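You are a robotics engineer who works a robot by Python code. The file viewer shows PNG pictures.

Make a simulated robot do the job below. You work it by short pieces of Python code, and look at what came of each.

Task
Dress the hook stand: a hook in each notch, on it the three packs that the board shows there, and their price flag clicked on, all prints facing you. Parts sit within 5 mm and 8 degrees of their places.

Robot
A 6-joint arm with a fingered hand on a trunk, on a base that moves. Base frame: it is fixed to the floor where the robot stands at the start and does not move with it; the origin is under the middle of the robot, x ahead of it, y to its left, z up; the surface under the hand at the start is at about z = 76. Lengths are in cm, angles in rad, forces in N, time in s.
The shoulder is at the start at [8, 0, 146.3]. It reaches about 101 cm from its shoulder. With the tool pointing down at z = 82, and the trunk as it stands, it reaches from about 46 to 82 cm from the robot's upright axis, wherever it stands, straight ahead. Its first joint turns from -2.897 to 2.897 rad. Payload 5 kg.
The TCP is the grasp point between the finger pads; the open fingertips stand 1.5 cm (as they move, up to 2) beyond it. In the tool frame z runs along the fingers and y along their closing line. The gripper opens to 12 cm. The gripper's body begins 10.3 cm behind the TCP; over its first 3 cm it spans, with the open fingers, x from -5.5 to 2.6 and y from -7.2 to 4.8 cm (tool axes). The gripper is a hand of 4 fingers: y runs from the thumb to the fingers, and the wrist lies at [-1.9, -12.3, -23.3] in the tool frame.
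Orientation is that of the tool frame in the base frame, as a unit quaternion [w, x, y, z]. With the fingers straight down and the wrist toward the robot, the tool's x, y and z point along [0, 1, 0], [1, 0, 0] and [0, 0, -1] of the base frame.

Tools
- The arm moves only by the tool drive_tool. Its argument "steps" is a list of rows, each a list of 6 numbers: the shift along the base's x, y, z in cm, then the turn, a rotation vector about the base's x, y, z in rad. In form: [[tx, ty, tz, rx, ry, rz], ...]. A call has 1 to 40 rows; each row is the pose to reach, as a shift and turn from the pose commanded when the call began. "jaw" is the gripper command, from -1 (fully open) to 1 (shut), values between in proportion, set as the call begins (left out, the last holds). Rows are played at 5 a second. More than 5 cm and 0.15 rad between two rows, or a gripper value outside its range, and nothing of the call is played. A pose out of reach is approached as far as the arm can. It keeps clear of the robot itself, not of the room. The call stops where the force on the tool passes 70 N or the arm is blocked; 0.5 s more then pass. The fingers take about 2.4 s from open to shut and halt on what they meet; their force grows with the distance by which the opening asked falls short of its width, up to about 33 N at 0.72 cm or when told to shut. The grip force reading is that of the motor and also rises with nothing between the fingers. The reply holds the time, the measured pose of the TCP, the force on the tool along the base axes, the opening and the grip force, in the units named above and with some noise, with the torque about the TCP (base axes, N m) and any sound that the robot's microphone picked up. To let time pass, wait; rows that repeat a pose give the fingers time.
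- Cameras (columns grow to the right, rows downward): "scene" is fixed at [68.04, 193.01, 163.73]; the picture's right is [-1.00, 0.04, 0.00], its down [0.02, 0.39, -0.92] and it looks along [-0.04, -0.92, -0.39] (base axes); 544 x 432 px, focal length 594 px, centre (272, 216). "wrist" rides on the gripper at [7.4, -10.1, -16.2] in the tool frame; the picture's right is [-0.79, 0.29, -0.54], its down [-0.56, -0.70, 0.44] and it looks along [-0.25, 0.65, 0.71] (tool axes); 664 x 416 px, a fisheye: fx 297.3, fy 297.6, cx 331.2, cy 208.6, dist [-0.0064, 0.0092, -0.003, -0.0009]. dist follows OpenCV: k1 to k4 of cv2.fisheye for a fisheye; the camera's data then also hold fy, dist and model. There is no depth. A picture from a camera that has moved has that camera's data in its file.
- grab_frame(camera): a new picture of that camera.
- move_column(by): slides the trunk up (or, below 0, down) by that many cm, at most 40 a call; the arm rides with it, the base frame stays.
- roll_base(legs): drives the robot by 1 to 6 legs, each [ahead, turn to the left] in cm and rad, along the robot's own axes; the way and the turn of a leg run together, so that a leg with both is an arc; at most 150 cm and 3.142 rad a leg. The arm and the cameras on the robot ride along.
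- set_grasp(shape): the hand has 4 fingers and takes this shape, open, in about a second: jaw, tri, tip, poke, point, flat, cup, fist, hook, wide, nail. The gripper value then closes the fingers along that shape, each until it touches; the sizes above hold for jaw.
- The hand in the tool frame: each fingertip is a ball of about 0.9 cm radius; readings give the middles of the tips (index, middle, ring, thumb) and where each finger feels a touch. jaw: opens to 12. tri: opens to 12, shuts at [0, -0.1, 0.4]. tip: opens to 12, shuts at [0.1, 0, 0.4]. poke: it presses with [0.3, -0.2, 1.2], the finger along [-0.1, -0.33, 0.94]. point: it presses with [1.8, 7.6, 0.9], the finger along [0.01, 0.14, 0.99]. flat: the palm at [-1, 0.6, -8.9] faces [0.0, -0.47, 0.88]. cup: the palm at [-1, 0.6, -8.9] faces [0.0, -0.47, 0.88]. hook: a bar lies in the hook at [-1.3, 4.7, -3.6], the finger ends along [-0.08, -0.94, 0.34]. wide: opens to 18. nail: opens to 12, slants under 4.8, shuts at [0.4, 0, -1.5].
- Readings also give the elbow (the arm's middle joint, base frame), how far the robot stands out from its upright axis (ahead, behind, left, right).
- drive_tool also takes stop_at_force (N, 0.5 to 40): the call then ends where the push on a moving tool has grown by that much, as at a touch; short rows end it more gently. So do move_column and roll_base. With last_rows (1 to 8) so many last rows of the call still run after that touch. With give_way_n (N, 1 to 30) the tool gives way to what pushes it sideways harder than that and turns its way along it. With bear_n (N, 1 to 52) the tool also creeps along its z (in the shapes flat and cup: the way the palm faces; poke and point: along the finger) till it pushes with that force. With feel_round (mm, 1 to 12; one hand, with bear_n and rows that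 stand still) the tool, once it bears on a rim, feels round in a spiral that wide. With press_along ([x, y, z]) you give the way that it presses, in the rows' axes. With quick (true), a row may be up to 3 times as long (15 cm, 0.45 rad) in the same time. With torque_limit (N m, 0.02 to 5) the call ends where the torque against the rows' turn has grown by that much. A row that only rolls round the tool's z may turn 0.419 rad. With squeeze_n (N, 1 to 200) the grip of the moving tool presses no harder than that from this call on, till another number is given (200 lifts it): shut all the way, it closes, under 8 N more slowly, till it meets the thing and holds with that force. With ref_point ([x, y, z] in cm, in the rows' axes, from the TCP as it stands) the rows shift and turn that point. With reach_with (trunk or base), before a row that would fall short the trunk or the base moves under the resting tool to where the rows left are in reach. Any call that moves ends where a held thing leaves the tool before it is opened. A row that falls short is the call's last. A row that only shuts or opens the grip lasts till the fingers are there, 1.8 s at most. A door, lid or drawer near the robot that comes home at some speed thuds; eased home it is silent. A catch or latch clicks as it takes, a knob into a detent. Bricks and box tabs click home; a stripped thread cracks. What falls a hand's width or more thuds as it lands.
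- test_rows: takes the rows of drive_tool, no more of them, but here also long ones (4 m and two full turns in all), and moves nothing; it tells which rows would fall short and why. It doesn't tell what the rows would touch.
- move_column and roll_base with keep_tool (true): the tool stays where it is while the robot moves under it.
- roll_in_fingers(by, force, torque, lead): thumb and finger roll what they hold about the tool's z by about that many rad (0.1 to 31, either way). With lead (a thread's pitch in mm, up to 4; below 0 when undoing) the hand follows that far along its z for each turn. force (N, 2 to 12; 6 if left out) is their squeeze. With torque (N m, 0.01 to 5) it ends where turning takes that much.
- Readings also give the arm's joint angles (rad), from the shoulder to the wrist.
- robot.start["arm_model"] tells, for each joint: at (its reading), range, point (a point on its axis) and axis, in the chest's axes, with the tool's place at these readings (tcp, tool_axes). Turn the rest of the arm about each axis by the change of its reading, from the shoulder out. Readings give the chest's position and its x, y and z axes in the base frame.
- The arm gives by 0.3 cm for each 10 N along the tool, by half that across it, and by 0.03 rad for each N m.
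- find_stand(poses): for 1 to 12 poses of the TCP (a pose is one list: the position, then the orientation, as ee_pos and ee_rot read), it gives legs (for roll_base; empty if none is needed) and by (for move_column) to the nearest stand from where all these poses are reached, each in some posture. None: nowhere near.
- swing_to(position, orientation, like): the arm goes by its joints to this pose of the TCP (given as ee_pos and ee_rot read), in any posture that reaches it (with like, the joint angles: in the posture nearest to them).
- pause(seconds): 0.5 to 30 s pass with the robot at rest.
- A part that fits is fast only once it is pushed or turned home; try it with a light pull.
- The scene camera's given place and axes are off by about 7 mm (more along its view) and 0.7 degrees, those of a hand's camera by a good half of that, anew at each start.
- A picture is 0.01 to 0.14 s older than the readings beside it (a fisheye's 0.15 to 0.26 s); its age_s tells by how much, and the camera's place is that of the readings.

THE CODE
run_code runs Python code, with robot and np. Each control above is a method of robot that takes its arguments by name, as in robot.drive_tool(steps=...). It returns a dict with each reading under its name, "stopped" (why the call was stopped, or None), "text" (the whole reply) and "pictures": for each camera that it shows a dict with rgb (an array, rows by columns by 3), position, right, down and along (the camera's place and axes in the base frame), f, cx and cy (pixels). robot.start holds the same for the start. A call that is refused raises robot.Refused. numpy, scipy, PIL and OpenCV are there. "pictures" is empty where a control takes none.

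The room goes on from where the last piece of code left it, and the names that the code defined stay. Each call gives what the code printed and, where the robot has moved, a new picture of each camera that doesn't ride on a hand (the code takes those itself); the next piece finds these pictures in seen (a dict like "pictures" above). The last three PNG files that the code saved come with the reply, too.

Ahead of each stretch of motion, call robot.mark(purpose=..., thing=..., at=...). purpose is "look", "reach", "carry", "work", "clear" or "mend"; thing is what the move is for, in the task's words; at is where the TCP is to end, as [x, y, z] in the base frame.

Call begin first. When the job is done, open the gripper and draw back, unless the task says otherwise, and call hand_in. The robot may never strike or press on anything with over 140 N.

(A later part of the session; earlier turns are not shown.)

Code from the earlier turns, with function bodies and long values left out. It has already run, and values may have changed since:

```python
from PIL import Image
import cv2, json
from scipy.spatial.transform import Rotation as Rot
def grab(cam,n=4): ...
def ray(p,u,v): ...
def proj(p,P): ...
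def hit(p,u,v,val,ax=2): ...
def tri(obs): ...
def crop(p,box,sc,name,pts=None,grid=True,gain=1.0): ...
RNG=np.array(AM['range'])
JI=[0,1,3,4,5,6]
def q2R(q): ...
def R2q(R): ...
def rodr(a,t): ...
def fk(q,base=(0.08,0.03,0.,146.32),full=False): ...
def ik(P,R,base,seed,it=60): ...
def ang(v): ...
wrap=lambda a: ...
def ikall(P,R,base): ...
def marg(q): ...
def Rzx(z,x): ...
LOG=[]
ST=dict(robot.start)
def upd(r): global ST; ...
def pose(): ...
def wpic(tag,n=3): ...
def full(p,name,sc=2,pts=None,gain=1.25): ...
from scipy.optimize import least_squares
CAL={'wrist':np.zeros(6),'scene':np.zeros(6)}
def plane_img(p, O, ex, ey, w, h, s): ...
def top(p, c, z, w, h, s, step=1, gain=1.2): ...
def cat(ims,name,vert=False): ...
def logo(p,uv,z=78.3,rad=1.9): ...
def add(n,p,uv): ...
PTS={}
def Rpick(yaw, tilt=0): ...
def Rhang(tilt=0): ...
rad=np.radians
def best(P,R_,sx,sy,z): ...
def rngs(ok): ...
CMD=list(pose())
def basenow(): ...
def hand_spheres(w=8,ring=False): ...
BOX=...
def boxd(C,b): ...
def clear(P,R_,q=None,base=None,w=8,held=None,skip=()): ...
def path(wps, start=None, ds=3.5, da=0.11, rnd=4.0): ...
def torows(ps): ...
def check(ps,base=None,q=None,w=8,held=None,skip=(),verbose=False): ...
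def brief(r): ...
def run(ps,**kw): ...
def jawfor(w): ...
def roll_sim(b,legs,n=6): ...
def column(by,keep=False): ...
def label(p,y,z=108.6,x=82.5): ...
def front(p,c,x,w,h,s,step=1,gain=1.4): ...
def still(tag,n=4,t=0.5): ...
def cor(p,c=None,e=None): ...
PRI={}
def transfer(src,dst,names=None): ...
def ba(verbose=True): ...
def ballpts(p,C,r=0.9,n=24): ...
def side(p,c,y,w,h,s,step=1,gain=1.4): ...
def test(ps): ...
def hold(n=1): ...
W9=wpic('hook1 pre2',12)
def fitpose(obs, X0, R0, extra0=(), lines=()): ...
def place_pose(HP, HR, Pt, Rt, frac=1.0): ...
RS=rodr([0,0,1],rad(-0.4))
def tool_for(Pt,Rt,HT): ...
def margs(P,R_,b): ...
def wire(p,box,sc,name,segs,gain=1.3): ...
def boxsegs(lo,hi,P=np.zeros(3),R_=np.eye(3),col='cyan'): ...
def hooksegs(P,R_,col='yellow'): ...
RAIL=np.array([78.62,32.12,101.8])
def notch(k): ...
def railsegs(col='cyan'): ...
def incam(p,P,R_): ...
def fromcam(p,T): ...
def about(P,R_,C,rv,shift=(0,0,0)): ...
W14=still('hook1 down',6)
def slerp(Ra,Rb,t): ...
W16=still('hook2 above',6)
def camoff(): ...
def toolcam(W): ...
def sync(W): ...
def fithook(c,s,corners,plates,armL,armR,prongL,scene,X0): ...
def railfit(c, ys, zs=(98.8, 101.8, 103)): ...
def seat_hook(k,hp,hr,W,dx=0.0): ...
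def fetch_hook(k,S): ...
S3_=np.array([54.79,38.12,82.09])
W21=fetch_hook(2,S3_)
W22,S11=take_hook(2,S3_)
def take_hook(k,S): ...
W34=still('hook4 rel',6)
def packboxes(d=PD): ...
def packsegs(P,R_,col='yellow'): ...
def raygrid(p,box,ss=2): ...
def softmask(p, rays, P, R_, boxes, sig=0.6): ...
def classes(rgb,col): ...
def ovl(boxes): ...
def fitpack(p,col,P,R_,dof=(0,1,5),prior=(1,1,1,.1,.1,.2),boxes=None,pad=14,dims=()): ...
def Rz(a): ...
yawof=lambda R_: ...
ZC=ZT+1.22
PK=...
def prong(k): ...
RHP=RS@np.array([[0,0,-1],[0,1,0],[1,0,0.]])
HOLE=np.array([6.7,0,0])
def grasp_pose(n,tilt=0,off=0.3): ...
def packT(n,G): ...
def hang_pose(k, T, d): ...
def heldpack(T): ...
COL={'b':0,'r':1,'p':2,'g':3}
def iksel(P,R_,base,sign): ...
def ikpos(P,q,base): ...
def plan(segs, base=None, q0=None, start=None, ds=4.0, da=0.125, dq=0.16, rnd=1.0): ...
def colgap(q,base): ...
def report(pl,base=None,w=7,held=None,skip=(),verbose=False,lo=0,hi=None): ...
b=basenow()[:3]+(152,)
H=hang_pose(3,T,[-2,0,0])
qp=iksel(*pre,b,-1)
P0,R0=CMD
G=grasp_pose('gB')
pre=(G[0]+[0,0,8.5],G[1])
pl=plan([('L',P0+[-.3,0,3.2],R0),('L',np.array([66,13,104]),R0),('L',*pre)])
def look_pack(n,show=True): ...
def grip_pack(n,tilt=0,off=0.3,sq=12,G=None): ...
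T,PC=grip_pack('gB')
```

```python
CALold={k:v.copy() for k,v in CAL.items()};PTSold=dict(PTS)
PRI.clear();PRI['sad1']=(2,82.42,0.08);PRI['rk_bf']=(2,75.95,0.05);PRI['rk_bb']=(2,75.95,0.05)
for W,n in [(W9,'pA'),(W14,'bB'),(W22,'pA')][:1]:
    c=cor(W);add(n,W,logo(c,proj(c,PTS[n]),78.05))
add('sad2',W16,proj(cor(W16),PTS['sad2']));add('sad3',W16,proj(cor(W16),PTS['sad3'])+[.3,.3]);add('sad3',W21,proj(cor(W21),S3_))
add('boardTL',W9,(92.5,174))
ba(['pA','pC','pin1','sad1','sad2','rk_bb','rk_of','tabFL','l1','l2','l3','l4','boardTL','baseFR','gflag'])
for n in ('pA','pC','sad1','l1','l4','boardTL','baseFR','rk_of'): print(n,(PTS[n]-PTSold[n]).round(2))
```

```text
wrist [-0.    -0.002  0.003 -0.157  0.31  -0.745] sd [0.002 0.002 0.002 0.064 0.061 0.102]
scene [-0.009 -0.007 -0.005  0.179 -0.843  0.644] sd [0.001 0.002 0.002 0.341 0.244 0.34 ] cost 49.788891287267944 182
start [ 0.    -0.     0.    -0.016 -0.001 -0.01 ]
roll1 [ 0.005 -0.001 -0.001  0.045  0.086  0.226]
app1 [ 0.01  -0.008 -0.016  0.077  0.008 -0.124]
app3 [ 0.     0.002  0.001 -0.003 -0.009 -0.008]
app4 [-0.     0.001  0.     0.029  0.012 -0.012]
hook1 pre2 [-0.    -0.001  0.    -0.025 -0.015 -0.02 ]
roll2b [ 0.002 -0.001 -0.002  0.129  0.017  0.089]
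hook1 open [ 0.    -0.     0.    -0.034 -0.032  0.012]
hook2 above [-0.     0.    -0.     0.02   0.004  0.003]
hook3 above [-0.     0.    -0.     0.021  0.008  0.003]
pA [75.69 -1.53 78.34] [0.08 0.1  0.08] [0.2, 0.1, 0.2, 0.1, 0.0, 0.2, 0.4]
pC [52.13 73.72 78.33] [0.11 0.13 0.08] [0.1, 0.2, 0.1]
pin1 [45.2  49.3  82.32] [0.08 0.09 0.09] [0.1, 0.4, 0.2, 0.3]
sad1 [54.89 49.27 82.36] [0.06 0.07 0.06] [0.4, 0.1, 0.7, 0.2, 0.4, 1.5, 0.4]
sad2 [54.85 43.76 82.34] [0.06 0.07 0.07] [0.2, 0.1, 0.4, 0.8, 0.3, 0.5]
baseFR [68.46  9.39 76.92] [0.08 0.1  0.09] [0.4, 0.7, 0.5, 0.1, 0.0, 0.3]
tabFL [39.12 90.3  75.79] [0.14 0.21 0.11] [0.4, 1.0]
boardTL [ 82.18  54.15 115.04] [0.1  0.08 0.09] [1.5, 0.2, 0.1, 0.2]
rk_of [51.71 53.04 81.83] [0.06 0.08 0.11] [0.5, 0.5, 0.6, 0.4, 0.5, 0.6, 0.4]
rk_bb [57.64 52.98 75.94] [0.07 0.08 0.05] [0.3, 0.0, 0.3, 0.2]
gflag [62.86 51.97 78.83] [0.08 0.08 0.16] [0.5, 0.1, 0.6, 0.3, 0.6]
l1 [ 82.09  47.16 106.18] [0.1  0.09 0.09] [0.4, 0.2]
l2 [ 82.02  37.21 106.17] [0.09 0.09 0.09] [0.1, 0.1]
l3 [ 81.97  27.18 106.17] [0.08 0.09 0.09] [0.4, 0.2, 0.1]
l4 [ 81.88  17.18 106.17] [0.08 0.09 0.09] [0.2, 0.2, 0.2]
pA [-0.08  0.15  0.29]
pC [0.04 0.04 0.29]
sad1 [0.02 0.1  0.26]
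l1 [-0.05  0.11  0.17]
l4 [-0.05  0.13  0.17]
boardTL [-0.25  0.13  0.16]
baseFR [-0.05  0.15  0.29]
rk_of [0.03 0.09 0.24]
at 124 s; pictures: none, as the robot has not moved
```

```python
ZT=75.95;ZC=ZT+1.21;BOX['table'][1][2]=ZT;RAIL[:]=[78.58,32.3,102.0]
for k in range(4):
    N=notch(k);BOX['arm%d'%(k+1)]=([N[0]-10.5,N[1]-1,101.8],[N[0],N[1]+1,103.1]);BOX['prong%d'%(k+1)]=([N[0]-8.6,N[1]-.4,99],[N[0],N[1]+.4,99.5])
W=LOG[-1];c=cor(W);x,y,a=PK['gB']
Pn,Rn,box=fitpack(c,'g',[x,y,ZC],Rz(rad(a)),dof=range(6),prior=(.5,.5,.03,.03,.01,.1),dims=('W','tab'))
Pn,Rn,box=fitpack(c,'g',[x,y,ZC],Rz(rad(a)),dof=range(6),prior=(.5,.5,.05,.03,.01,.1))
print('pack',Pn.round(2),np.degrees(Rot.from_matrix(Rn@Rz(rad(a)).T).as_rotvec()).round(1))
T=(CMD[1].T@(Pn-CMD[0]),CMD[1].T@Rn);PC=incam(c,Pn,Rn);print(T[0])
NAMES={'b':'mothballs pack','r':'camphor pack','p':'freshener pack','g':'descaler pack'}
def carry_plan(n,T,sign=1,vias=(),mode='W',lift=6):
    k=COL[n[0]];H=hang_pose(k,T,[-1.6,0,0]);P0,R0=CMD
    pl=plan([('L',P0+[0,0,lift],R0),(mode,H[0]-[3.5,0,0],H[1],sign,vias),('L',*H)])
    ok=report(pl,w=6,held=heldpack(T),lo=2);test(pl[0]);return pl,ok
def prehang(n,pl):
    k=COL[n[0]];robot.mark(purpose='carry',thing=NAMES[n[0]],at=pl[0][-1][0].tolist())
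    r=run(pl[0]);print(ST['joint angles']);return hanglook(n)
def hanglook(n):
    k=COL[n[0]];W=still(n+' pre',5);sync(W);c=cor(W);P,R_=fromcam(c,PC)
    print('hole - tip',(P+R_@HOLE-prong(k)).round(2),ST.get('touch'))
    wire(c,(195,130,315,250),8,'a.png',packsegs(P,R_)[12:]+hooksegs(notch(k)+[0,0,.3],RS,'cyan')[24:],gain=1.5)
    return W
pl,ok=carry_plan('gB',T)
if ok: W=prehang('gB',pl)
```

```text
{'W': np.float64(2.92), 'tab': np.float64(8.28)}
pack [47.73 -1.09 77.06] [-1.2  0.  -0.2]
[-0.247 -0.242  0.377]
17 rows len 33 rot 1.6; margin (0.8, 'j', 3, 'row', 16) clear (0.8, 'arm4', 'held', 16) col 9.2 q [ 1.26 -0.11  1.1   0.29  0.6   1.33]
test: every row is in reach
fingertips at the last pose, as now bent (base frame): [[68.4, 13.7, 93.9], [68.4, 13.6, 91.7], [61.3, 17.7, 89.5], [68.3, 21.1, 92.8]]
at 124 s; pictures: scene
```

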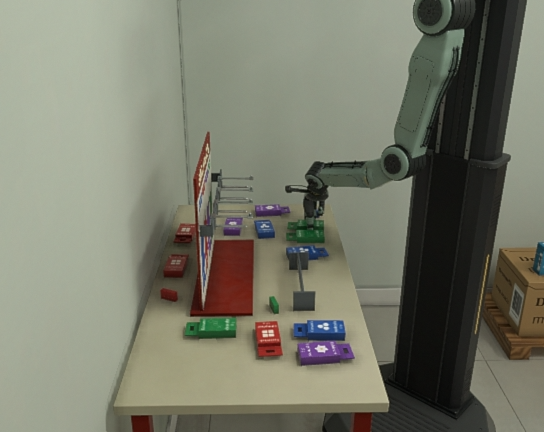

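```python
def carry_plan(n,T,sign=1,vias=(),mode='W',lift=6):
    k=COL[n[0]];H=hang_pose(k,T,[-2.6,0,0]);P0,R0=CMD
    pl=plan([('L',P0+[0,0,lift],R0),(mode,H[0]-[3,0,0],H[1],sign,vias),('L',*H)])
    ok=report(pl,w=6,held=heldpack(T),lo=2);test(pl[0]);return pl,ok
pl,ok=carry_plan('gB',T)
if ok: W=prehang('gB',pl)
```

```text
17 rows len 32 rot 1.6; margin (0.82, 'j', 3, 'row', 16) clear (1.0, 'arm4', 'held', 16) col 9.1 q [ 1.28 -0.13  1.12  0.26  0.59  1.35]
test: every row is in reach
fingertips at the last pose, as now bent (base frame): [[67.4, 13.7, 93.9], [67.4, 13.6, 91.7], [60.3, 17.7, 89.5], [67.3, 21.1, 92.8]]
ee_pos=[66.72, 17.01, 92.64] force=[-1.1, -0.9, -0.6] torque=[0.0, 0.06, 0.02] grip_width=5.06 gripper_force=11.6  {'touch': [[1.1, 2.65, 0.55], [-1.17, 2.59, 0.41], None, [0.03, -3.08, 0.42]], "joints allow a turn about the tool's z of": [0.524, -0.524]}
  err [-0.23 -0.12 -0.16] [-0.     0.    -0.006]
[1.283, -0.124, 0.0, 1.112, 0.262, 0.604, 1.351]
gB pre pos [66.71, 17.01, 92.61] F [-1.4, 0.4, -0.4] T [0.01, 0.03, 0.02] w 5.06
sync [-0.24 -0.21 -0.29] [-0.003  0.    -0.004]
hole - tip [-2.84 -0.17 -0.29] [[1.07, 2.57, 0.5], [-1.15, 2.54, 0.44], None, [0.0, -3.16, 0.38]]
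at 129 s; pictures: scene, a.png
```

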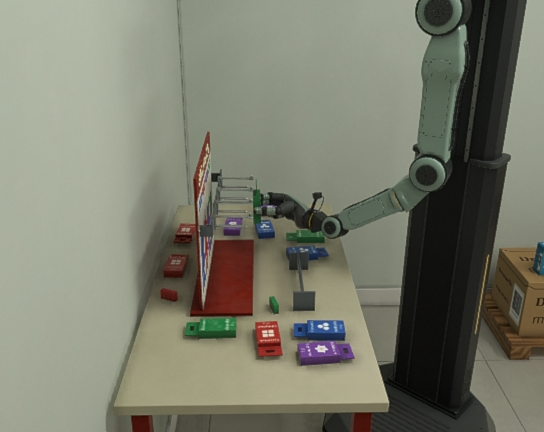

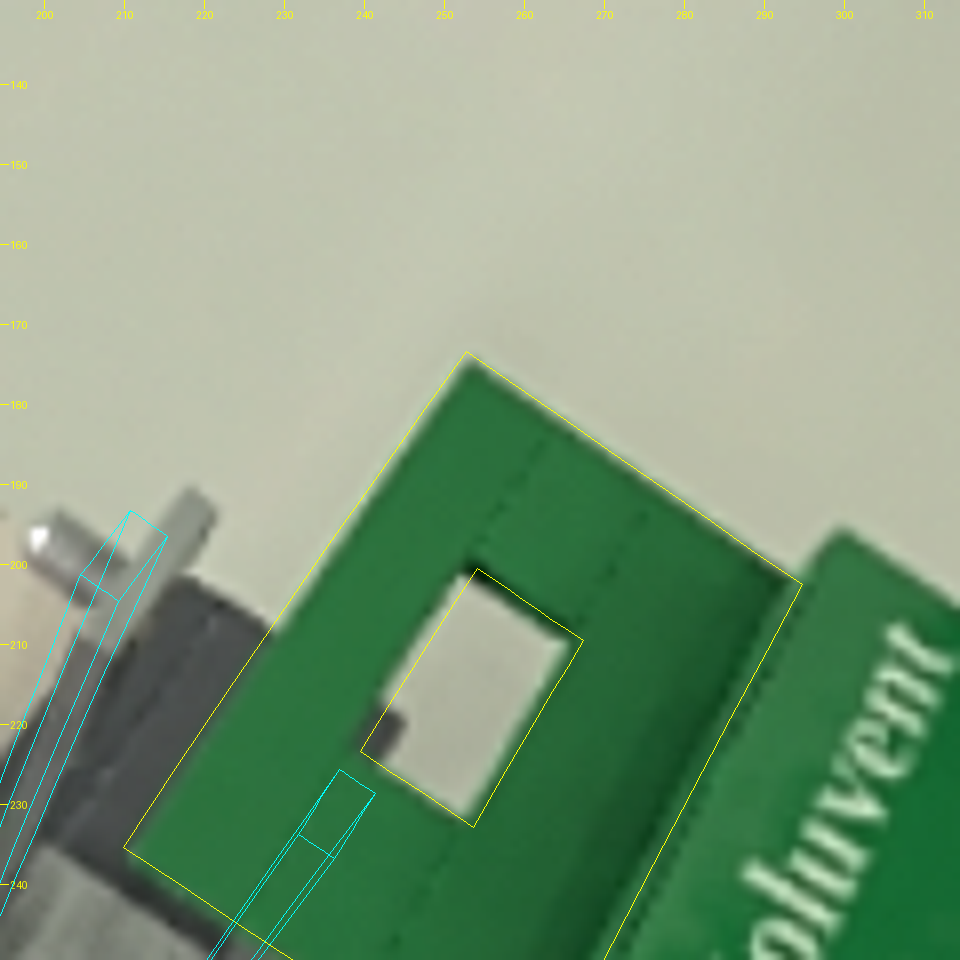

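```python
DEPTH=[7.35,4.8,2.25];NHUNG=[0,0,0,0]
def thread(n,dy=0.,dz=0.,side=0.):
    k=COL[n[0]];d=DEPTH[NHUNG[k]]
    ps=[hang_pose(k,T,[x,dy+side,dz]) for x in np.r_[-1.6,-.6,.4,np.linspace(1.4,d,max(2,int((d-1.4)/1.3)+1))]]+[hang_pose(k,T,[d,dy+side,dz-.3])]
    check(ps,w=6,skip=['prong%d'%(k+1)])
    robot.mark(purpose='carry',thing=NAMES[n[0]],at=ps[-1][0].tolist())
    r=run(ps,stop_at_force=3.5)
    W=still(n+' on',4);print(ST['mean force']);c=cor(W);P,R_=fromcam(c,PC);print('hole - tip',(P+R_@HOLE-prong(k)).round(2))
    wire(c,(195,130,325,260),7,'a.png',packsegs(P,R_)[12:]+hooksegs(notch(k)+[0,0,.3],RS,'cyan')[24:],gain=1.5)
    return r
r=thread('gB',dz=-.05)
```

```text
9 rows; margin (0.57, 'j', 3, 'row', 8) clear (3.5, 'board', 'tip', 7) maxstep 0.05 q [1.15 0.12 0.   0.82 0.45 0.68 1.21]
ee_pos=[77.07, 17.09, 92.58] force=[0.1, -0.8, -0.3] torque=[-0.02, 0.01, 0.0] grip_width=4.95 gripper_force=12.2  {'touch': [[1.13, 2.67, 0.56], [-1.14, 2.57, 0.56], None, [-0.01, -3.26, 0.42]], "joints allow a turn about the tool's z of": [0.349, -0.175]}
  err [0.17 0.03 0.13] [0.003 0.    0.   ]
gB on pos [77.06, 17.09, 92.56] F [0.3, 0.1, -0.6] T [0.0, -0.05, 0.01] w 4.96
[0.0, -0.13, -0.56]
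hole - tip [ 7.46 -0.04 -0.24]
at 134 s; pictures: scene, a.png
```

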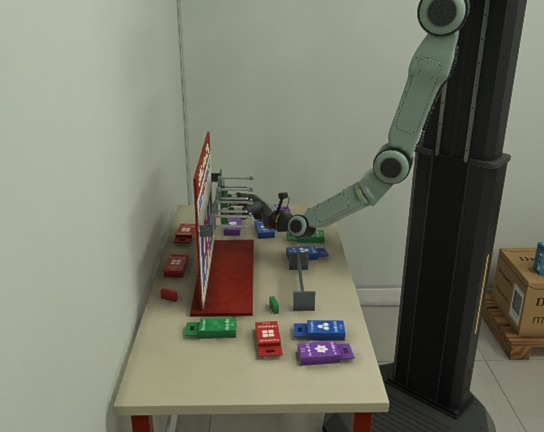

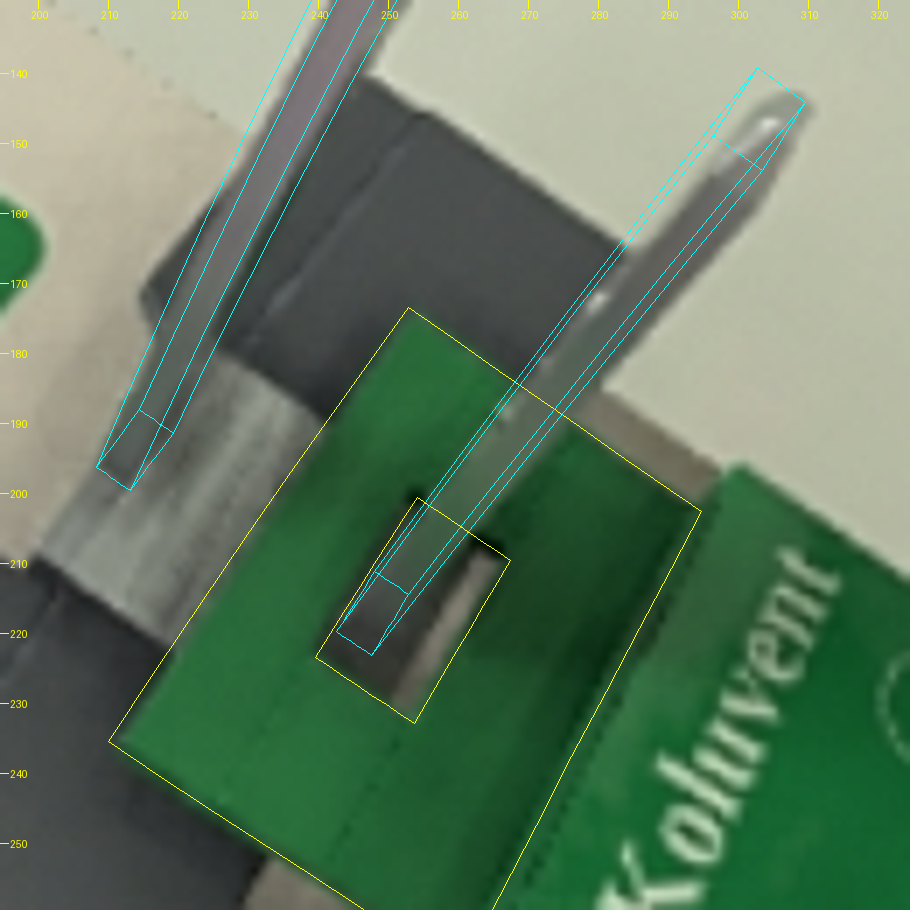

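```python
def prong(k): return notch(k)+RS@np.array([-8.55,0,-2.83])
def release(n,back=None,w=7.0):
    k=COL[n[0]];d=DEPTH[NHUNG[k]];NHUNG[k]+=1;P0,R0=CMD
    B=P0+RS@np.array([-(back or 4),0,0]);robot.mark(purpose='clear',thing=NAMES[n[0]],at=B.tolist())
    r=run(hold(1),jaw=jawfor(w))
    N=notch(k);BOX['packs%d'%(k+1)]=([prong(k)[0]+d-1.3,N[1]-3,87.4],[79.5,N[1]+3,97.1]);BOX['tabs%d'%(k+1)]=([prong(k)[0]+d-.2,N[1]-3,97],[78,N[1]+3,100.7])
    return B
B=release('gB',back=11)
r=run(path([(B,CMD[1])]))
W=still('gB hung',4);sync(W);c=cor(W)
Ph=prong(3)+RS@np.array([DEPTH[0],0,-.35])-RHP@HOLE
wire(c,(150,140,400,360),4,'a.png',packsegs(Ph,RHP),gain=1.5)
```

```text
ee_pos=[77.06, 17.09, 92.55] force=[0.4, -0.8, 0.7] torque=[0.03, -0.03, -0.01] grip_width=7.05 gripper_force=0.0  {'mean force': [0.15, 0.01, -0.33], "joints allow a turn about the tool's z of": [0.349, -0.175]}
  err [0.16 0.03 0.1 ] [0.003 0.002 0.   ]
ee_pos=[66.11, 17.19, 92.69] force=[0.3, 0.4, -0.5] torque=[-0.03, -0.02, 0.01] grip_width=7.05 gripper_force=0.1  {"joints allow a turn about the tool's z of": [3.316, -0.698]}
  err [0.21 0.05 0.24] [0.004 0.    0.002]
gB hung pos [66.12, 17.2, 92.65] F [0.0, 1.1, 0.7] T [0.01, 0.01, 0.01] w 7.05
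sync [ 0.16 -0.21  0.17] [ 0.002 -0.     0.002]
at 138 s; pictures: scene, a.png
```

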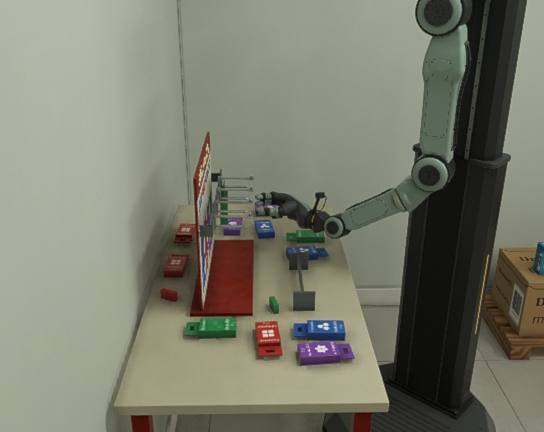

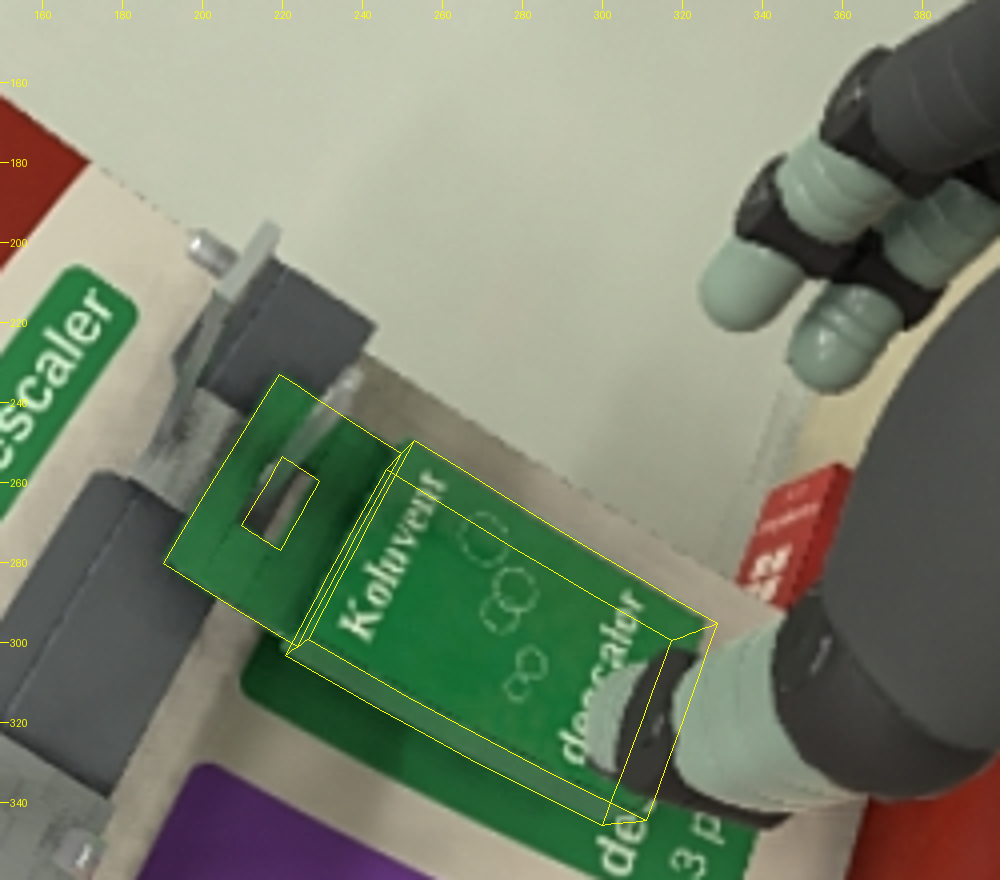

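```python
def grasp_pose(n,tilt=0,off=0.3):
    x,y,a=PK[n];t=np.array([np.cos(rad(a)),np.sin(rad(a)),0]);R_=Rpick(rad(a),rad(tilt))
    return np.array([x,y,ZC+.62])+off*t+R_@[0,.22,0],R_
def reach_plan(n,sign,tilt=0,back=None,vias=(),h=5,mode='W',pre=None):
    G=grasp_pose(n,tilt);segs=[('L',back,CMD[1])] if back is not None else []
    pre=pre or (G[0]+[0,0,h],G[1])
    pl=plan(segs+[(mode,pre[0]+[0,0,2],pre[1],sign,vias),('L',*pre)]);ok=report(pl,w=7,lo=2 if back is not None else 0)
    if pl: test(pl[0])
    return pl,ok
def reach(n,pl,w=7.2):
    robot.mark(purpose='reach',thing=NAMES[n[0]],at=grasp_pose(n)[0].tolist());run(pl[0],jaw=jawfor(w));print(ST['joint angles']);return look_pack(n)
def slip(Wa,Wb):
    # shift of the print between two pictures of the held pack, px
    c=cor(Wa);P,R_=fromcam(c,PC);uv=proj(c,np.array([P+R_@np.array([x,y,1.22]) for x,y in[(4.4,-2.6),(4.4,2.6),(2.3,2.6),(2.3,-2.6)]]))
    m=np.zeros(Wa['rgb'].shape[:2],np.uint8);cv2.fillPoly(m,[uv.astype(np.int32)],255)
    f=lambda W:(lambda a:a/cv2.GaussianBlur(a,(0,0),8))(W['rgb'].astype(np.float32).min(2)+10)
    x0,y0=(uv.min(0)-8).astype(int);x1,y1=(uv.max(0)+8).astype(int)
    a,b=f(Wa)[y0:y1,x0:x1],f(Wb)[y0-12:y1+12,x0-12:x1+12];r=cv2.matchTemplate(b,a,cv2.TM_CCOEFF_NORMED,mask=m[y0:y1,x0:x1]);j,i=np.unravel_index(np.nanargmax(r),r.shape)
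    print('print shift',i-12,j-12,'corr %.2f'%r[j,i]);return np.hypot(i-12,j-12)
def finish(n,sign=1,vias=(),tilt=0,mode='W',side=0.,lift=6):
    global T,PC
    o=grip_pack(n,tilt)
    if o is None: return False
    T,PC=o;Wa=LOG[-1];Image.open('a.png').save('b.png')
    pl,ok=carry_plan(n,T,sign,vias,mode,lift)
    if not ok: return False
    Wb=prehang(n,pl)
    if slip(Wa,Wb)>2.3: return False
    r=thread(n,side=side);return not r['stopped']
PK={n:(v[0]-.03,v[1]+.1,v[2]) for n,v in PK.items()}
pl,ok=reach_plan('gA',-1)
if ok:
    reach('gA',pl);Image.open('a.png').save('c.png');print(finish('gA'))
```

```text
15 rows len 22 rot 1.5; margin (0.83, 'j', 3, 'row', 10) clear (5.4, 'table', 'tip', 14) col 9.1 q [ 1.46 -0.09  1.58 -0.57 -1.15  1.1 ]
test: every row is in reach
fingertips at the last pose, as now bent (base frame): [[50.3, 3.4, 82.4], [48.0, 3.5, 82.4], [46.0, 8.9, 89.5], [49.5, 12.3, 82.5]]
ee_pos=[49.22, 7.77, 82.68] force=[0.6, 1.1, -0.2] torque=[-0.06, 0.01, -0.01] grip_width=7.18 gripper_force=0.0  {"joints allow a turn about the tool's z of": [2.094, -3.665]}
  err [-0.01  0.25 -0.1 ] [-0.002  0.002  0.003]
[1.457, -0.093, 0.0, 1.583, -0.571, -1.145, 1.101]
gA above pos [49.24, 7.78, 82.7] F [0.4, -0.1, 0.5] T [-0.01, -0.04, 0.01] w 7.18
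sync [ 0.08  0.14 -0.06] [-0.002 -0.002  0.005]
gA [48.94  7.75 -2.78] -> [48.86  7.6  -1.85]
ee_pos=[49.06, 7.54, 77.96] force=[0.4, 0.4, -0.5] torque=[0.0, -0.01, 0.0] grip_width=7.18 gripper_force=0.1  {"joints allow a turn about the tool's z of": [1.92, -2.967]}
  err [-0.09  0.17  0.18] [-0.002  0.    -0.006]
ee_pos=[49.06, 7.55, 77.94] force=[-0.2, 0.0, 0.4] torque=[-0.02, -0.04, 0.02] grip_width=5.16 gripper_force=12.1  {'mean force': [-0.09, -0.07, 0.03], 'touch': [[1.14, 2.66, 0.52], [-1.11, 2.74, 0.53], None, [-0.02, -3.0, 0.3]], "joints allow a turn about the tool's z of": [1.92, -2.967]}
  err [-0.09  0.18  0.16] [-0.002  0.    -0.006]
gA shut pos [49.06, 7.54, 77.95] F [-0.7, -0.7, -1.0] T [-0.01, 0.01, -0.05] w 5.13
[[1.2, 3.4, 0.56], [-1.11, 3.35, 0.41], [-3.34, -0.59, -7.71], [0.0, -3.73, 0.38]] [[1.24, 2.64, 0.52], [-1.12, 2.68, 0.49], None, [-0.04, -3.03, 0.4]] 12.1
sync [0.03 0.27 0.07] [-0.001  0.001 -0.003]
pack [48.88  7.67 77.09] [-0.5 -0.   0.5]
16 rows len 26 rot 1.6; margin (0.82, 'j', 1, 'row', 8) clear (1.1, 'arm4', 'held', 15) col 8.9 q [ 1.27 -0.14  1.14  0.31  0.58  1.32]
test: every row is in reach
fingertips at the last pose, as now bent (base frame): [[67.0, 13.8, 94.0], [67.0, 13.9, 91.7], [58.8, 17.9, 89.6], [66.9, 21.0, 92.9]]
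ee_pos=[66.52, 17.37, 92.9] force=[0.1, -0.2, 0.0] torque=[0.02, 0.02, 0.02] grip_width=5.13 gripper_force=11.7  {'touch': [[1.07, 2.75, 0.53], [-1.21, 2.72, 0.53], None, [0.0, -3.1, 0.44]], "joints allow a turn about the tool's z of": [0.349, -0.698]}
  err [-0.05  0.02  0.13] [0.001 0.001 0.   ]
[1.272, -0.145, 0.0, 1.152, 0.304, 0.576, 1.323]
gA pre pos [66.53, 17.36, 92.88] F [-0.1, 0.3, -0.1] T [0.0, -0.01, 0.0] w 5.13
sync [-0.03 -0.23 -0.11] [0.002 0.003 0.   ]
hole - tip [-2.61 -0.22 -0.12] [[1.1, 2.7, 0.49], [-1.24, 2.73, 0.44], None, [-0.03, -3.04, 0.41]]
print shift 0 0 corr 0.96
7 rows; margin (0.69, 'j', 3, 'row', 6) clear (0.8, 'packs4', 'tip', 5) maxstep 0.05 q [1.16 0.04 0.   0.94 0.47 0.64 1.19]
ee_pos=[73.94, 17.29, 92.46] force=[-0.5, 0.0, -1.2] torque=[0.0, 0.0, 0.02] grip_width=5.14 gripper_force=12.2  {'touch': [[1.11, 2.7, 0.49], [-1.25, 2.71, 0.37], None, [-0.06, -2.94, 0.3]], "joints allow a turn about the tool's z of": [0.349, -0.349]}
  err [-0.03 -0.01 -0.01] [0.001 0.001 0.   ]
gA on pos [73.94, 17.3, 92.46] F [0.6, 0.3, -0.7] T [-0.02, 0.0, -0.02] w 5.14
[0.12, -0.08, -0.37]
hole - tip [ 4.69 -0.16 -0.38]
True
at 156 s; pictures: scene, c.png, b.png, a.png
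```

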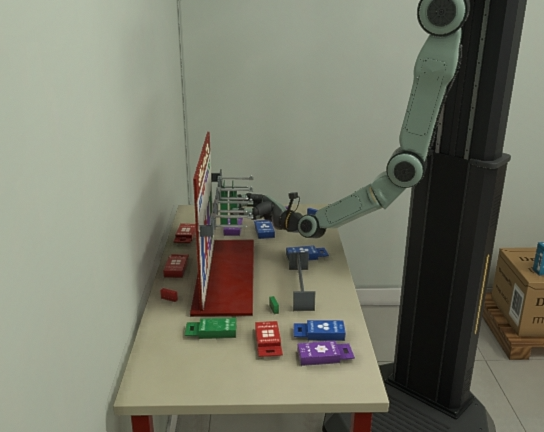

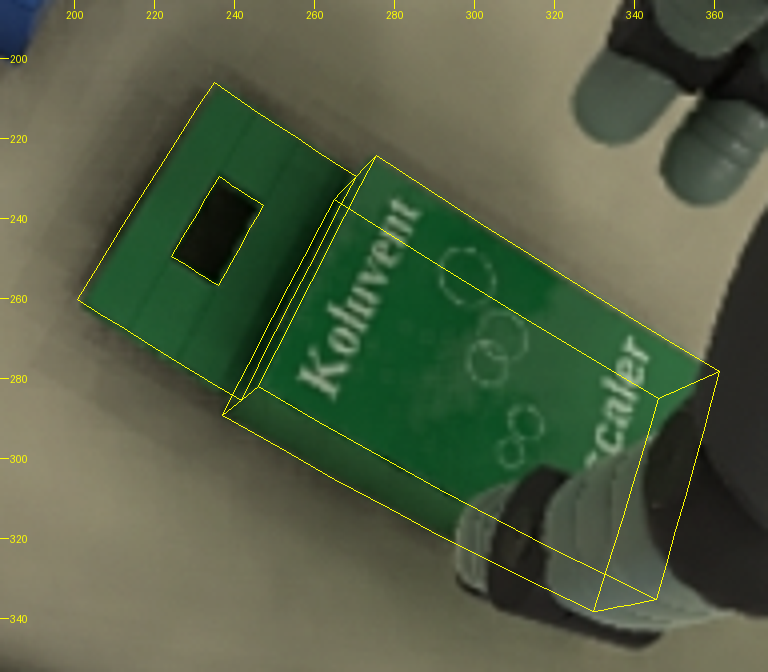

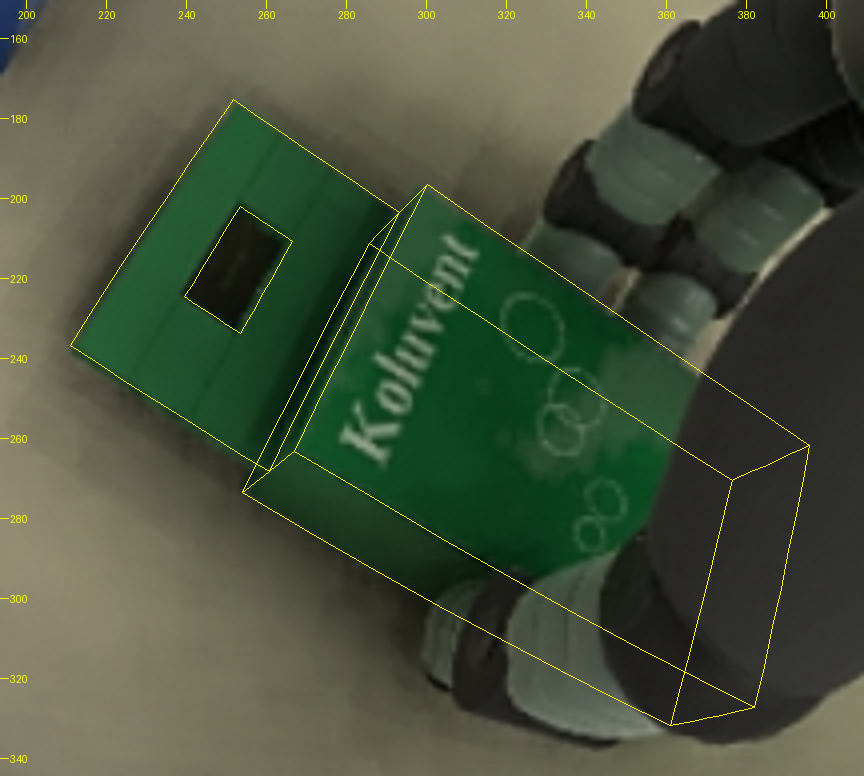

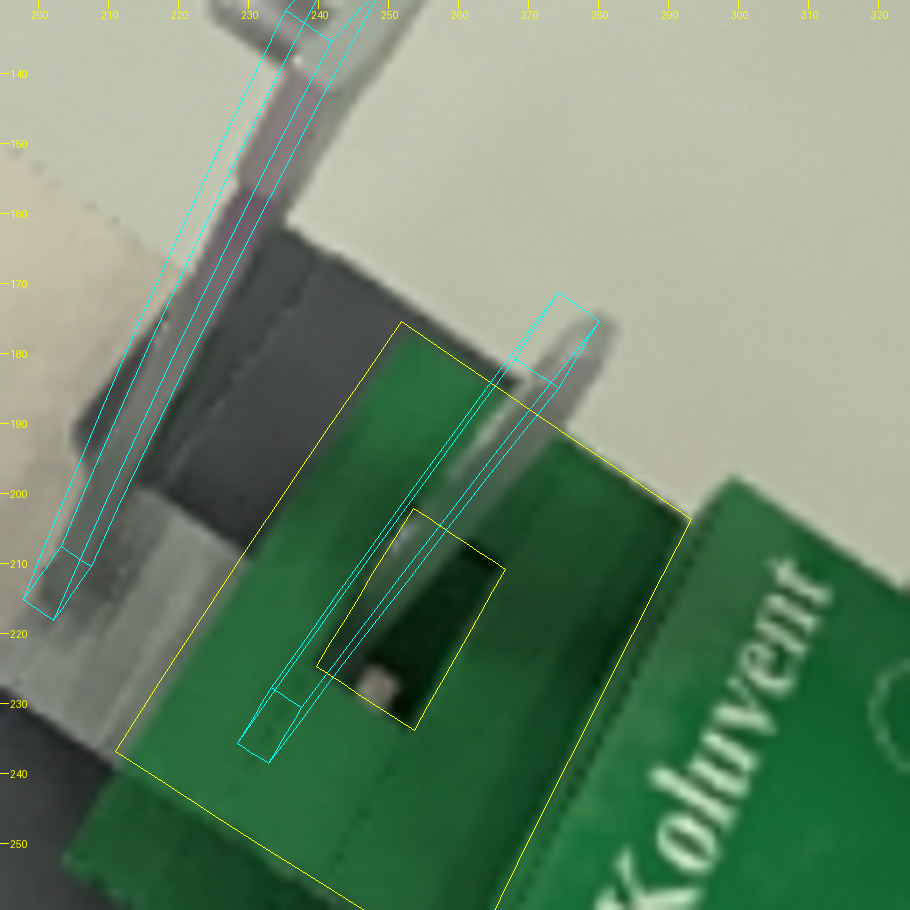

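```python
T0=(np.array([-.3,-.2,.62]),np.diag([1.,-1,-1]))
def Ttilt(t): R_=rodr([0,1,0],0);G=(np.array([0.3,-.22,.62]),Rpick(0,rad(t)));return G[1].T@(-G[0]),G[1].T
def dry(n,tilt,sp,sh,kprev,sprev,base,h=4,viasR=(),viasC=(),mode='W',dprev=2):
    k=COL[n[0]];Tt=Ttilt(tilt);G=grasp_pose(n,tilt);H=hang_pose(k,Tt,[-2.6,0,0]);H0=hang_pose(kprev,T0,[dprev,0,0]);B=hang_pose(kprev,T0,[-3,0,0])
    print(n,'tilt',tilt,'signs',sprev,sp,sh)
    q0=iksel(*H0,base,sprev);qg=iksel(*G,base,sp)
    if q0 is None or qg is None: print('  no ik');return
    report(plan([('L',*B),(mode,G[0]+[0,0,h+2],G[1],sp,viasR),('L',G[0]+[0,0,h],G[1])],base,q0,H0),base,7,lo=3)
    report(plan([('L',G[0]+[0,0,h+1],G[1]),(mode,H[0]-[3,0,0],H[1],sh,viasC),('L',*H)],base,qg,G),base,6,heldpack(Tt),lo=2)
b=basenow()
for a in [('bC',0,1,1,3,1),('bC',8,1,1,3,1),('pC',0,-1,1,0,1),('pC',0,1,1,0,1),('pC',0,-1,-1,0,1),('rB',0,-1,1,2,1),('rB',0,1,1,2,1),('rB',0,-1,1,0,1),('bA',0,-1,-1,2,-1),('bA',0,-1,1,2,1)]:
    dry(*a,b,h=3.5)
```

```text
bC tilt 0 signs 1 1 1
22 rows len 54 rot 1.7; margin (0.05, 'j', 5, 'row', 20) clear (0.9, 'rack', 'tip', 16) col 1.7 q [-0.12  0.21  1.18  2.77  1.92 -0.64]
16 rows len 29 rot 1.6; margin (0.09, 'j', 5, 'row', 2) clear (1.1, 'arm1', 'held', 15) col 10.2 q [ 0.09 -0.03  1.02  1.45  1.39  0.59]
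bC tilt 8 signs 1 1 1
21 rows len 54 rot 1.5; margin (0.09, 'j', 5, 'row', 19) clear (0.8, 'rack', 'tip', 15) col 1.6 q [-0.18  0.16  1.23  2.7   1.89 -0.53]
16 rows len 29 rot 1.6; margin (0.12, 'j', 5, 'row', 2) clear (1.1, 'arm1', 'held', 15) col 12.9 q [0.1  0.07 0.77 1.34 1.48 0.84]
pC tilt 0 signs 1 -1 1
30 rows len 36 rot 3.4; margin (0.65, 'j', 3, 'row', 0) clear (3.9, 'table', 'tip', 29) col -1.0 q [ 0.24  0.08  1.35  0.62 -1.19 -1.29]
31 rows len 54 rot 3.5; margin (0.66, 'j', 1, 'row', 18) clear (0.9, 'rack', 'held', 13) col -1.0 q [ 0.85 -0.19  1.18  0.89  0.81  0.87]
pC tilt 0 signs 1 1 1
32 rows len 36 rot 3.4; margin (0.25, 'j', 3, 'row', 12) clear (0.4, 'rack', 'cuff', 16) col 12.6 q [ 0.24  0.08  1.35 -2.52  1.19  1.85]
30 rows len 54 rot 3.3; margin (0.36, 'j', 4, 'row', 0) clear (-0.0, 'rack', 'held', 15) col 5.2 q [ 0.85 -0.19  1.18  0.89  0.81  0.87]
pC tilt 0 signs 1 -1 -1
30 rows len 36 rot 3.4; margin (0.65, 'j', 3, 'row', 0) clear (3.9, 'table', 'tip', 29) col -1.0 q [ 0.24  0.08  1.35  0.62 -1.19 -1.29]
32 rows len 54 rot 3.6; margin (0.6, 'j', 4, 'row', 30) clear (-0.8, 'rack', 'held', 12) col -0.5 q [ 0.85 -0.19  1.18 -2.25 -0.81 -2.27]
rB tilt 0 signs 1 -1 1
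21 rows len 44 rot 2.2; margin (0.81, 'j', 1, 'row', 8) clear (3.9, 'table', 'tip', 20) col 2.9 q [ 0.17  0.05  1.39 -0.41 -0.91  0.72]
21 rows len 35 rot 2.3; margin (0.81, 'j', 1, 'row', 11) clear (1.1, 'arm2', 'held', 20) col 1.7 q [ 0.42 -0.15  1.15  1.25  1.12  0.65]
rB tilt 0 signs 1 1 1
24 rows len 44 rot 2.2; margin (0.13, 'j', 4, 'row', 22) clear (3.9, 'table', 'tip', 23) col 2.9 q [ 0.17  0.05  1.39  2.73  0.91 -2.42]
23 rows len 35 rot 2.3; margin (0.15, 'j', 4, 'row', 0) clear (1.1, 'arm2', 'held', 22) col 3.3 q [ 0.42 -0.15  1.15  1.25  1.12  0.65]
rB tilt 0 signs 1 -1 1
22 rows len 26 rot 2.3; margin (0.65, 'j', 3, 'row', 0) clear (3.9, 'table', 'tip', 21) col 3.7 q [ 0.17  0.05  1.39 -0.41 -0.91  0.72]
21 rows len 35 rot 2.3; margin (0.81, 'j', 1, 'row', 11) clear (1.1, 'arm2', 'held', 20) col 1.7 q [ 0.42 -0.15  1.15  1.25  1.12  0.65]
bA tilt 0 signs -1 -1 -1
28 rows len 23 rot 3.1; margin (0.1, 'j', 5, 'row', 26) clear (0.8, 'rack', 'fing', 14) col 7.0 q [ 1.54  0.28  1.08  0.41 -1.87 -2.44]
28 rows len 36 rot 3.0; margin (0.12, 'j', 5, 'row', 2) clear (-0.8, 'rack', 'tip', 6) col 9.6 q [ 0.09 -0.03  1.02 -1.69 -1.39 -2.55]
bA tilt 0 signs 1 -1 1
35 rows len 23 rot 4.0; margin (0.1, 'j', 5, 'row', 33) clear (1.7, 'rack', 'fing', 34) col 5.3 q [ 1.54  0.28  1.08  0.41 -1.87 -2.44]
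35 rows len 36 rot 3.9; margin (0.15, 'j', 5, 'row', 1) clear (-0.9, 'rack', 'held', 10) col -1.9 q [ 0.09 -0.03  1.02  1.45  1.39  0.59]
at 156 s; pictures: none, as the robot has not moved
```

```python
def finish(n,sign=1,vias=(),tilt=0,mode='W',side=0.,lift=6):
    global T,PC
    o=grip_pack(n,tilt)
    if o is None: return False
    T,PC=o;Wa=LOG[-1];ia=Image.open('a.png').convert('RGB').resize((430,400))
    pl,ok=carry_plan(n,T,sign,vias,mode,lift)
    if not ok or not LASTTEST: return False
    Wb=prehang(n,pl)
    if slip(Wa,Wb)>2.3: return False
    r=thread(n,side=side);cat([ia,Image.open('a.png').convert('RGB').resize((600,600))],'a.png');return not r['stopped']
def test(ps):
    global LASTTEST
    t=robot.test_rows(steps=torows(ps[:40]))['text'];LASTTEST=t.startswith('every row is in reach');print('test:','ok' if LASTTEST else t[:500])
B=release('gA',back=7.5)
pl,ok=reach_plan('bC',1,tilt=6,back=B,vias=[(60,42,93)],h=3.5)
if ok and LASTTEST:
    reach('bC',pl);print(finish('bC',1,tilt=6,lift=4.5,vias=[(56,58,88)]))
```

```text
ee_pos=[73.93, 17.31, 92.46] force=[0.0, -1.3, 0.0] torque=[0.02, 0.05, 0.0] grip_width=7.05 gripper_force=0.0  {'mean force': [0.26, 0.11, -0.23], "joints allow a turn about the tool's z of": [0.349, -0.349]}
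  err [-0.04  0.01 -0.01] [0.001 0.004 0.   ]
23 rows len 57 rot 1.6; margin (0.07, 'j', 5, 'row', 21) clear (2.0, 'rack', 'tip', 17) col 1.0 q [-0.17  0.17  1.22  2.72  1.9  -0.56]
test: would fall short: row 8, 9, 10, 11, 12, 13, 14, 15, 16, 17, 18, 19, 20, 21, 22, 23 (row 8: the arm would meet the robot's body; short by 0.8 cm and 0.0 rad; another posture of the arm reaches the last pose; with reach_with the robot looks for a place from which the rows are in reach)
fingertips at the last pose, as now bent (base frame): [[51.0, 59.8, 81.1], [48.7, 59.9, 80.9], [46.2, 65.2, 87.7], [50.4, 68.7, 81.1]]
at 157 s; pictures: scene
```

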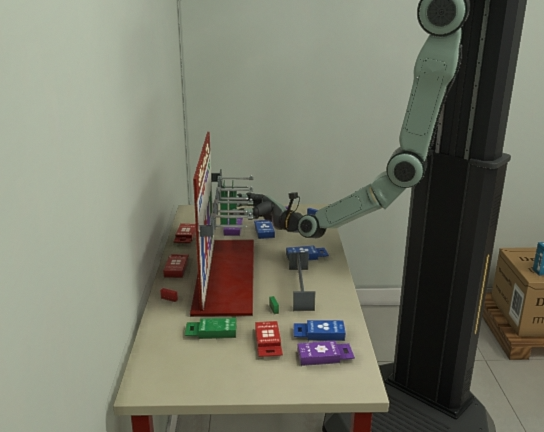

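```python
b=basenow()
for i in range(3,11): q=pl[1][i];print(i+1,pl[0][i][0].round(1),q[JI].round(2),round(colgap(q,b),1),(rodr([0,0,1],-b[2])@(fk(q,b,True)[2][2]-[b[0],b[1],0])).round(1))
for k in range(4):
    for d in (-5.6,-2.6):
        H=hang_pose(k,T0,[d,0,0]);print(k,d,[ (lambda q:None if q is None else (round(colgap(q,bb),1),round(float(q[3]),2)))(iksel(*H,bb,1)) for bb in (b,b[:3]+(156,),roll_sim(b,[[-3,0]])[-1],roll_sim(b,[[0,.4]])[-1],roll_sim(b,[[0,-.5]])[-1])])
```

```text
4 [65.3 22.4 92.7] [ 1.09 -0.19  1.14  0.54  0.73  1.14] 8.2 [  6.2   3.4 112.8]
5 [64.5 25.6 92.8] [ 0.95 -0.22  1.16  0.69  0.81  1.02] 7.1 [  5.1   4.1 112.9]
6 [63.6 28.6 92.8] [ 0.8  -0.24  1.18  0.84  0.9   0.9 ] 5.8 [  3.8   4.4 113. ]
7 [62.8 31.6 92.9] [ 0.65 -0.27  1.21  0.99  0.98  0.78] 4.4 [  2.4   4.3 113.2]
8 [62.1 34.5 93. ] [ 0.5  -0.29  1.25  1.13  1.06  0.67] 3.1 [  1.1   3.8 113.3]
9 [61.3 37.4 93. ] [ 0.35 -0.3   1.29  1.27  1.14  0.56] 2.0 [  0.    2.9 113.5]
10 [60.5 40.2 93. ] [ 0.19 -0.31  1.35  1.41  1.22  0.45] 1.2 [ -0.8   1.7 113.6]
11 [59.6 43.1 92.4] [ 0.05 -0.32  1.4   1.56  1.31  0.33] 1.0 [ -1.    0.5 113.6]
0 -5.6 [(10.5, 1.08), (12.9, 0.91), (13.6, 0.99), (11.2, 1.05), (11.4, 1.05)]
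0 -2.6 [(12.8, 1.02), (15.4, 0.84), (16.1, 0.92), (13.3, 0.99), (13.2, 0.99)]
1 -5.6 [(5.3, 1.2), (7.3, 1.06), (7.7, 1.15), (7.9, 1.17), (5.2, 1.2)]
1 -2.6 [(7.7, 1.15), (9.8, 0.99), (10.2, 1.08), (9.7, 1.1), (7.3, 1.15)]
2 -5.6 [(5.6, 1.23), (7.0, 1.09), (6.4, 1.2), (9.0, 1.18), (1.7, 1.26)]
2 -2.6 [(7.3, 1.18), (8.8, 1.03), (8.5, 1.14), (9.6, 1.12), (4.3, 1.22)]
3 -5.6 [(9.0, 1.18), (9.5, 1.03), (8.8, 1.16), (10.2, 1.12), (4.7, 1.24)]
3 -2.6 [(9.5, 1.13), (10.2, 0.97), (9.8, 1.1), (9.8, 1.05), (6.3, 1.19)]
at 157 s; pictures: none, as the robot has not moved
```

```python
def optvias(P,q0,P1,q1,base,w=7,held=None,want=2.3,skip=()):
    ts=np.linspace(0,1,18)[1:-1];C0,r0,_=hand_spheres(w)
    if held is not None: C0=np.vstack([C0,held[0]]);r0=np.r_[r0,held[1]]
    bx=[b for n,b in BOX.items() if n not in skip];u=np.linspace(0,1,6)[:,None]
    def pts(x): return P+(P1-P)*ts[:,None]+np.sin(np.pi*ts)[:,None]*x[:3]+np.sin(2*np.pi*ts)[:,None]*x[3:6]+np.sin(3*np.pi*ts)[:,None]*x[6:9]
    def res(x):
        r=[x[:3]*.05,x[3:6]*.1,x[6:]*.2];q=q0.copy();o=[]
        for t,pt in zip(ts,pts(x)):
            q=q.copy();q[4:]=(q0+(q1-q0)*t)[4:]
            for i in range(4):
                p,Rc,ps_,axs,_=fk(q,base,True);J=np.cross(axs[:3],p-ps_[:3]).T;dq=J.T@np.linalg.solve(J@J.T+.5*np.eye(3),pt-p);q[[0,1,3]]+=dq*min(1,.4/max(np.abs(dq).max(),1e-9))
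            p,Rc,ps_,axs,_=fk(q,base,True)
            C=np.vstack([p+C0@Rc.T,ps_[1]+(ps_[2]-ps_[1])*u,ps_[2]+(ps_[4]-ps_[2])*u]);rr=np.r_[r0,[5.5]*6,np.linspace(6,4.2,6)]
            o+=[max(0,want-(boxd(C,b)-rr).min())*2 for b in bx]+[max(0,4.9-colgap(q,base))*2,max(0,.5-q[3])*20,np.linalg.norm(p-pt)]
        return np.concatenate(r+[o])
    x=np.zeros(9)
    if np.abs(res(x)).max()>1e-2: x=least_squares(res,x,diff_step=None,x_scale=3,max_nfev=20).x
    return list(pts(x))
def oplan(pre,P1,R1,sign,post,base=None,q0=None,start=None,w=7,held=None,skip=(),want=2.3):
    base=base or basenow();P,R_=start or CMD;q=ik(P,R_,base,np.array(ST['joint angles'] if q0 is None else q0,float))
    for s in pre:
        for t in np.linspace(0,1,6)[1:]: q=ik(P+(s[1]-P)*t,slerp(R_,s[2],t),base,q)
        P,R_=s[1],s[2]
    q1=iksel(P1,R1,base,sign)
    if q1 is None: print('no IK');return None
    V=optvias(P,q,np.array(P1,float),q1,base,w,held,want,skip)
    return plan(pre+[('V',P1,R1,sign,V)]+post,base,q0,start)
import inspect
_plan=plan
def plan(segs,base=None,q0=None,start=None,ds=4.0,da=0.125,dq=0.16,rnd=1.0):
    base=base or basenow();P,R_=start or CMD
    q=ik(P,R_,base,np.array(ST['joint angles'] if q0 is None else q0,float));Q=[q]
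    for s in segs:
        P1,R1=np.array(s[1],float),s[2]
        if s[0]=='L':
            n=int(max(np.linalg.norm(P1-P)/1,np.linalg.norm(Rot.from_matrix(R1@R_.T).as_rotvec())/.04))+2
            for t in np.linspace(0,1,n)[1:]:
                q=ik(P+(P1-P)*t,slerp(R_,R1,t),base,q)
                if q is None: print('no IK on line',P+(P1-P)*t);return None
                Q.append(q)
        else:
            q1=iksel(P1,R1,base,s[3]);qa=q.copy()
            if q1 is None: print('no IK at',P1);return None
            V=np.array([P]+[np.array(v,float) for v in (s[4] if len(s)>4 else [])]+[P1]);u=np.r_[0,np.cumsum(np.linalg.norm(np.diff(V,axis=0),axis=1))];u/=u[-1]
            if s[0]=='V':u=np.linspace(0,1,len(V))
            for t in np.linspace(0,1,52)[1:]:
                if s[0]=='J': q=qa+(q1-qa)*t
                else:
                    q=q.copy();q[4:]=(qa+(q1-qa)*t)[4:];pt=np.array([np.interp(t,u,V[:,k]) for k in range(3)]);q=ikpos(pt,q,base)
                    if q is None: print('no IK on the way',pt,t);return None
                Q.append(q)
            q=q1
        P,R_=P1,R1
    Q=np.array(Q);F=[fk(q,base) for q in Q]
    L=[max(np.linalg.norm(b[0]-a[0])/ds,np.linalg.norm(Rot.from_matrix(b[1]@a[1].T).as_rotvec())/da,np.abs(qb-qa).max()/dq,1e-5) for a,b,qa,qb in zip(F,F[1:],Q,Q[1:])]
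    s=np.r_[0,np.cumsum(L)];n=max(1,int(np.ceil(s[-1]+(1 if s[-1]>2 else 0))));v=np.ones(n)
    if n>3:v[0]=v[-1]=.5
    out=[];qs=[]
    for t in np.cumsum(v)/v.sum()*s[-1]:
        h=max(0,min(rnd,t,s[-1]-t));tt=np.clip(t+np.linspace(-h,h,7),0,s[-1]);q=np.array([np.interp(tt,s,Q[:,k]).mean() for k in range(7)]);qs.append(q);out.append(fk(q,base))
    out[-1]=(P,R_)
    return out,np.array(qs)
def reach_plan(n,sign,tilt=0,back=None,h=5,pre=None):
    G=grasp_pose(n,tilt);segs=[('L',back,CMD[1])] if back is not None else []
    pre=pre or (G[0]+[0,0,h],G[1])
    pl=oplan(segs,pre[0]+[0,0,2],pre[1],sign,[('L',*pre)]);ok=report(pl,w=7,lo=2 if back is not None else 0)
    if pl: test(pl[0])
    return pl,ok and LASTTEST
def carry_plan(n,T,sign=1,vias=(),mode='W',lift=6):
    k=COL[n[0]];H=hang_pose(k,T,[-2.6,0,0]);P0,R0=CMD
    pl=oplan([('L',P0+[0,0,lift],R0)],H[0]-[2,0,0],H[1],sign,[('L',*H)],w=6,held=heldpack(T))
    ok=report(pl,w=6,held=heldpack(T),lo=2)
    if pl: test(pl[0])
    return pl,ok and LASTTEST
def addpacks(skip=()):
    for n,(x,y,a) in PK.items():
        BOX.pop('k'+n,None)
        if n in skip or n in DONE: continue
        c=np.array([[x,y,0]]*4)+np.array([[u,v,0] for u in(-4.7,8.4) for v in(-2.9,2.9)])@Rz(rad(a)).T
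        BOX['k'+n]=([c[:,0].min()+.3,c[:,1].min()+.3,ZT],[c[:,0].max()-.3,c[:,1].max()-.3,ZT+2.45])
DONE={'gA','gB'};addpacks(['bC'])
pl,ok=reach_plan('bC',1,tilt=6,back=B,h=3.5)
print([p.round(0).tolist() for p,_ in pl[0][::3]])
```

```text
22 rows len 57 rot 1.6; margin (0.07, 'j', 5, 'row', 20) clear (2.0, 'rack', 'tip', 16) col 4.9 q [-0.17  0.17  1.22  2.72  1.9  -0.56]
test: ok
[[72.0, 17.0, 92.0], [66.0, 23.0, 92.0], [64.0, 32.0, 90.0], [62.0, 41.0, 89.0], [58.0, 50.0, 88.0], [55.0, 57.0, 86.0], [52.0, 62.0, 84.0], [50.0, 64.0, 81.0]]
at 157 s; pictures: scene
```

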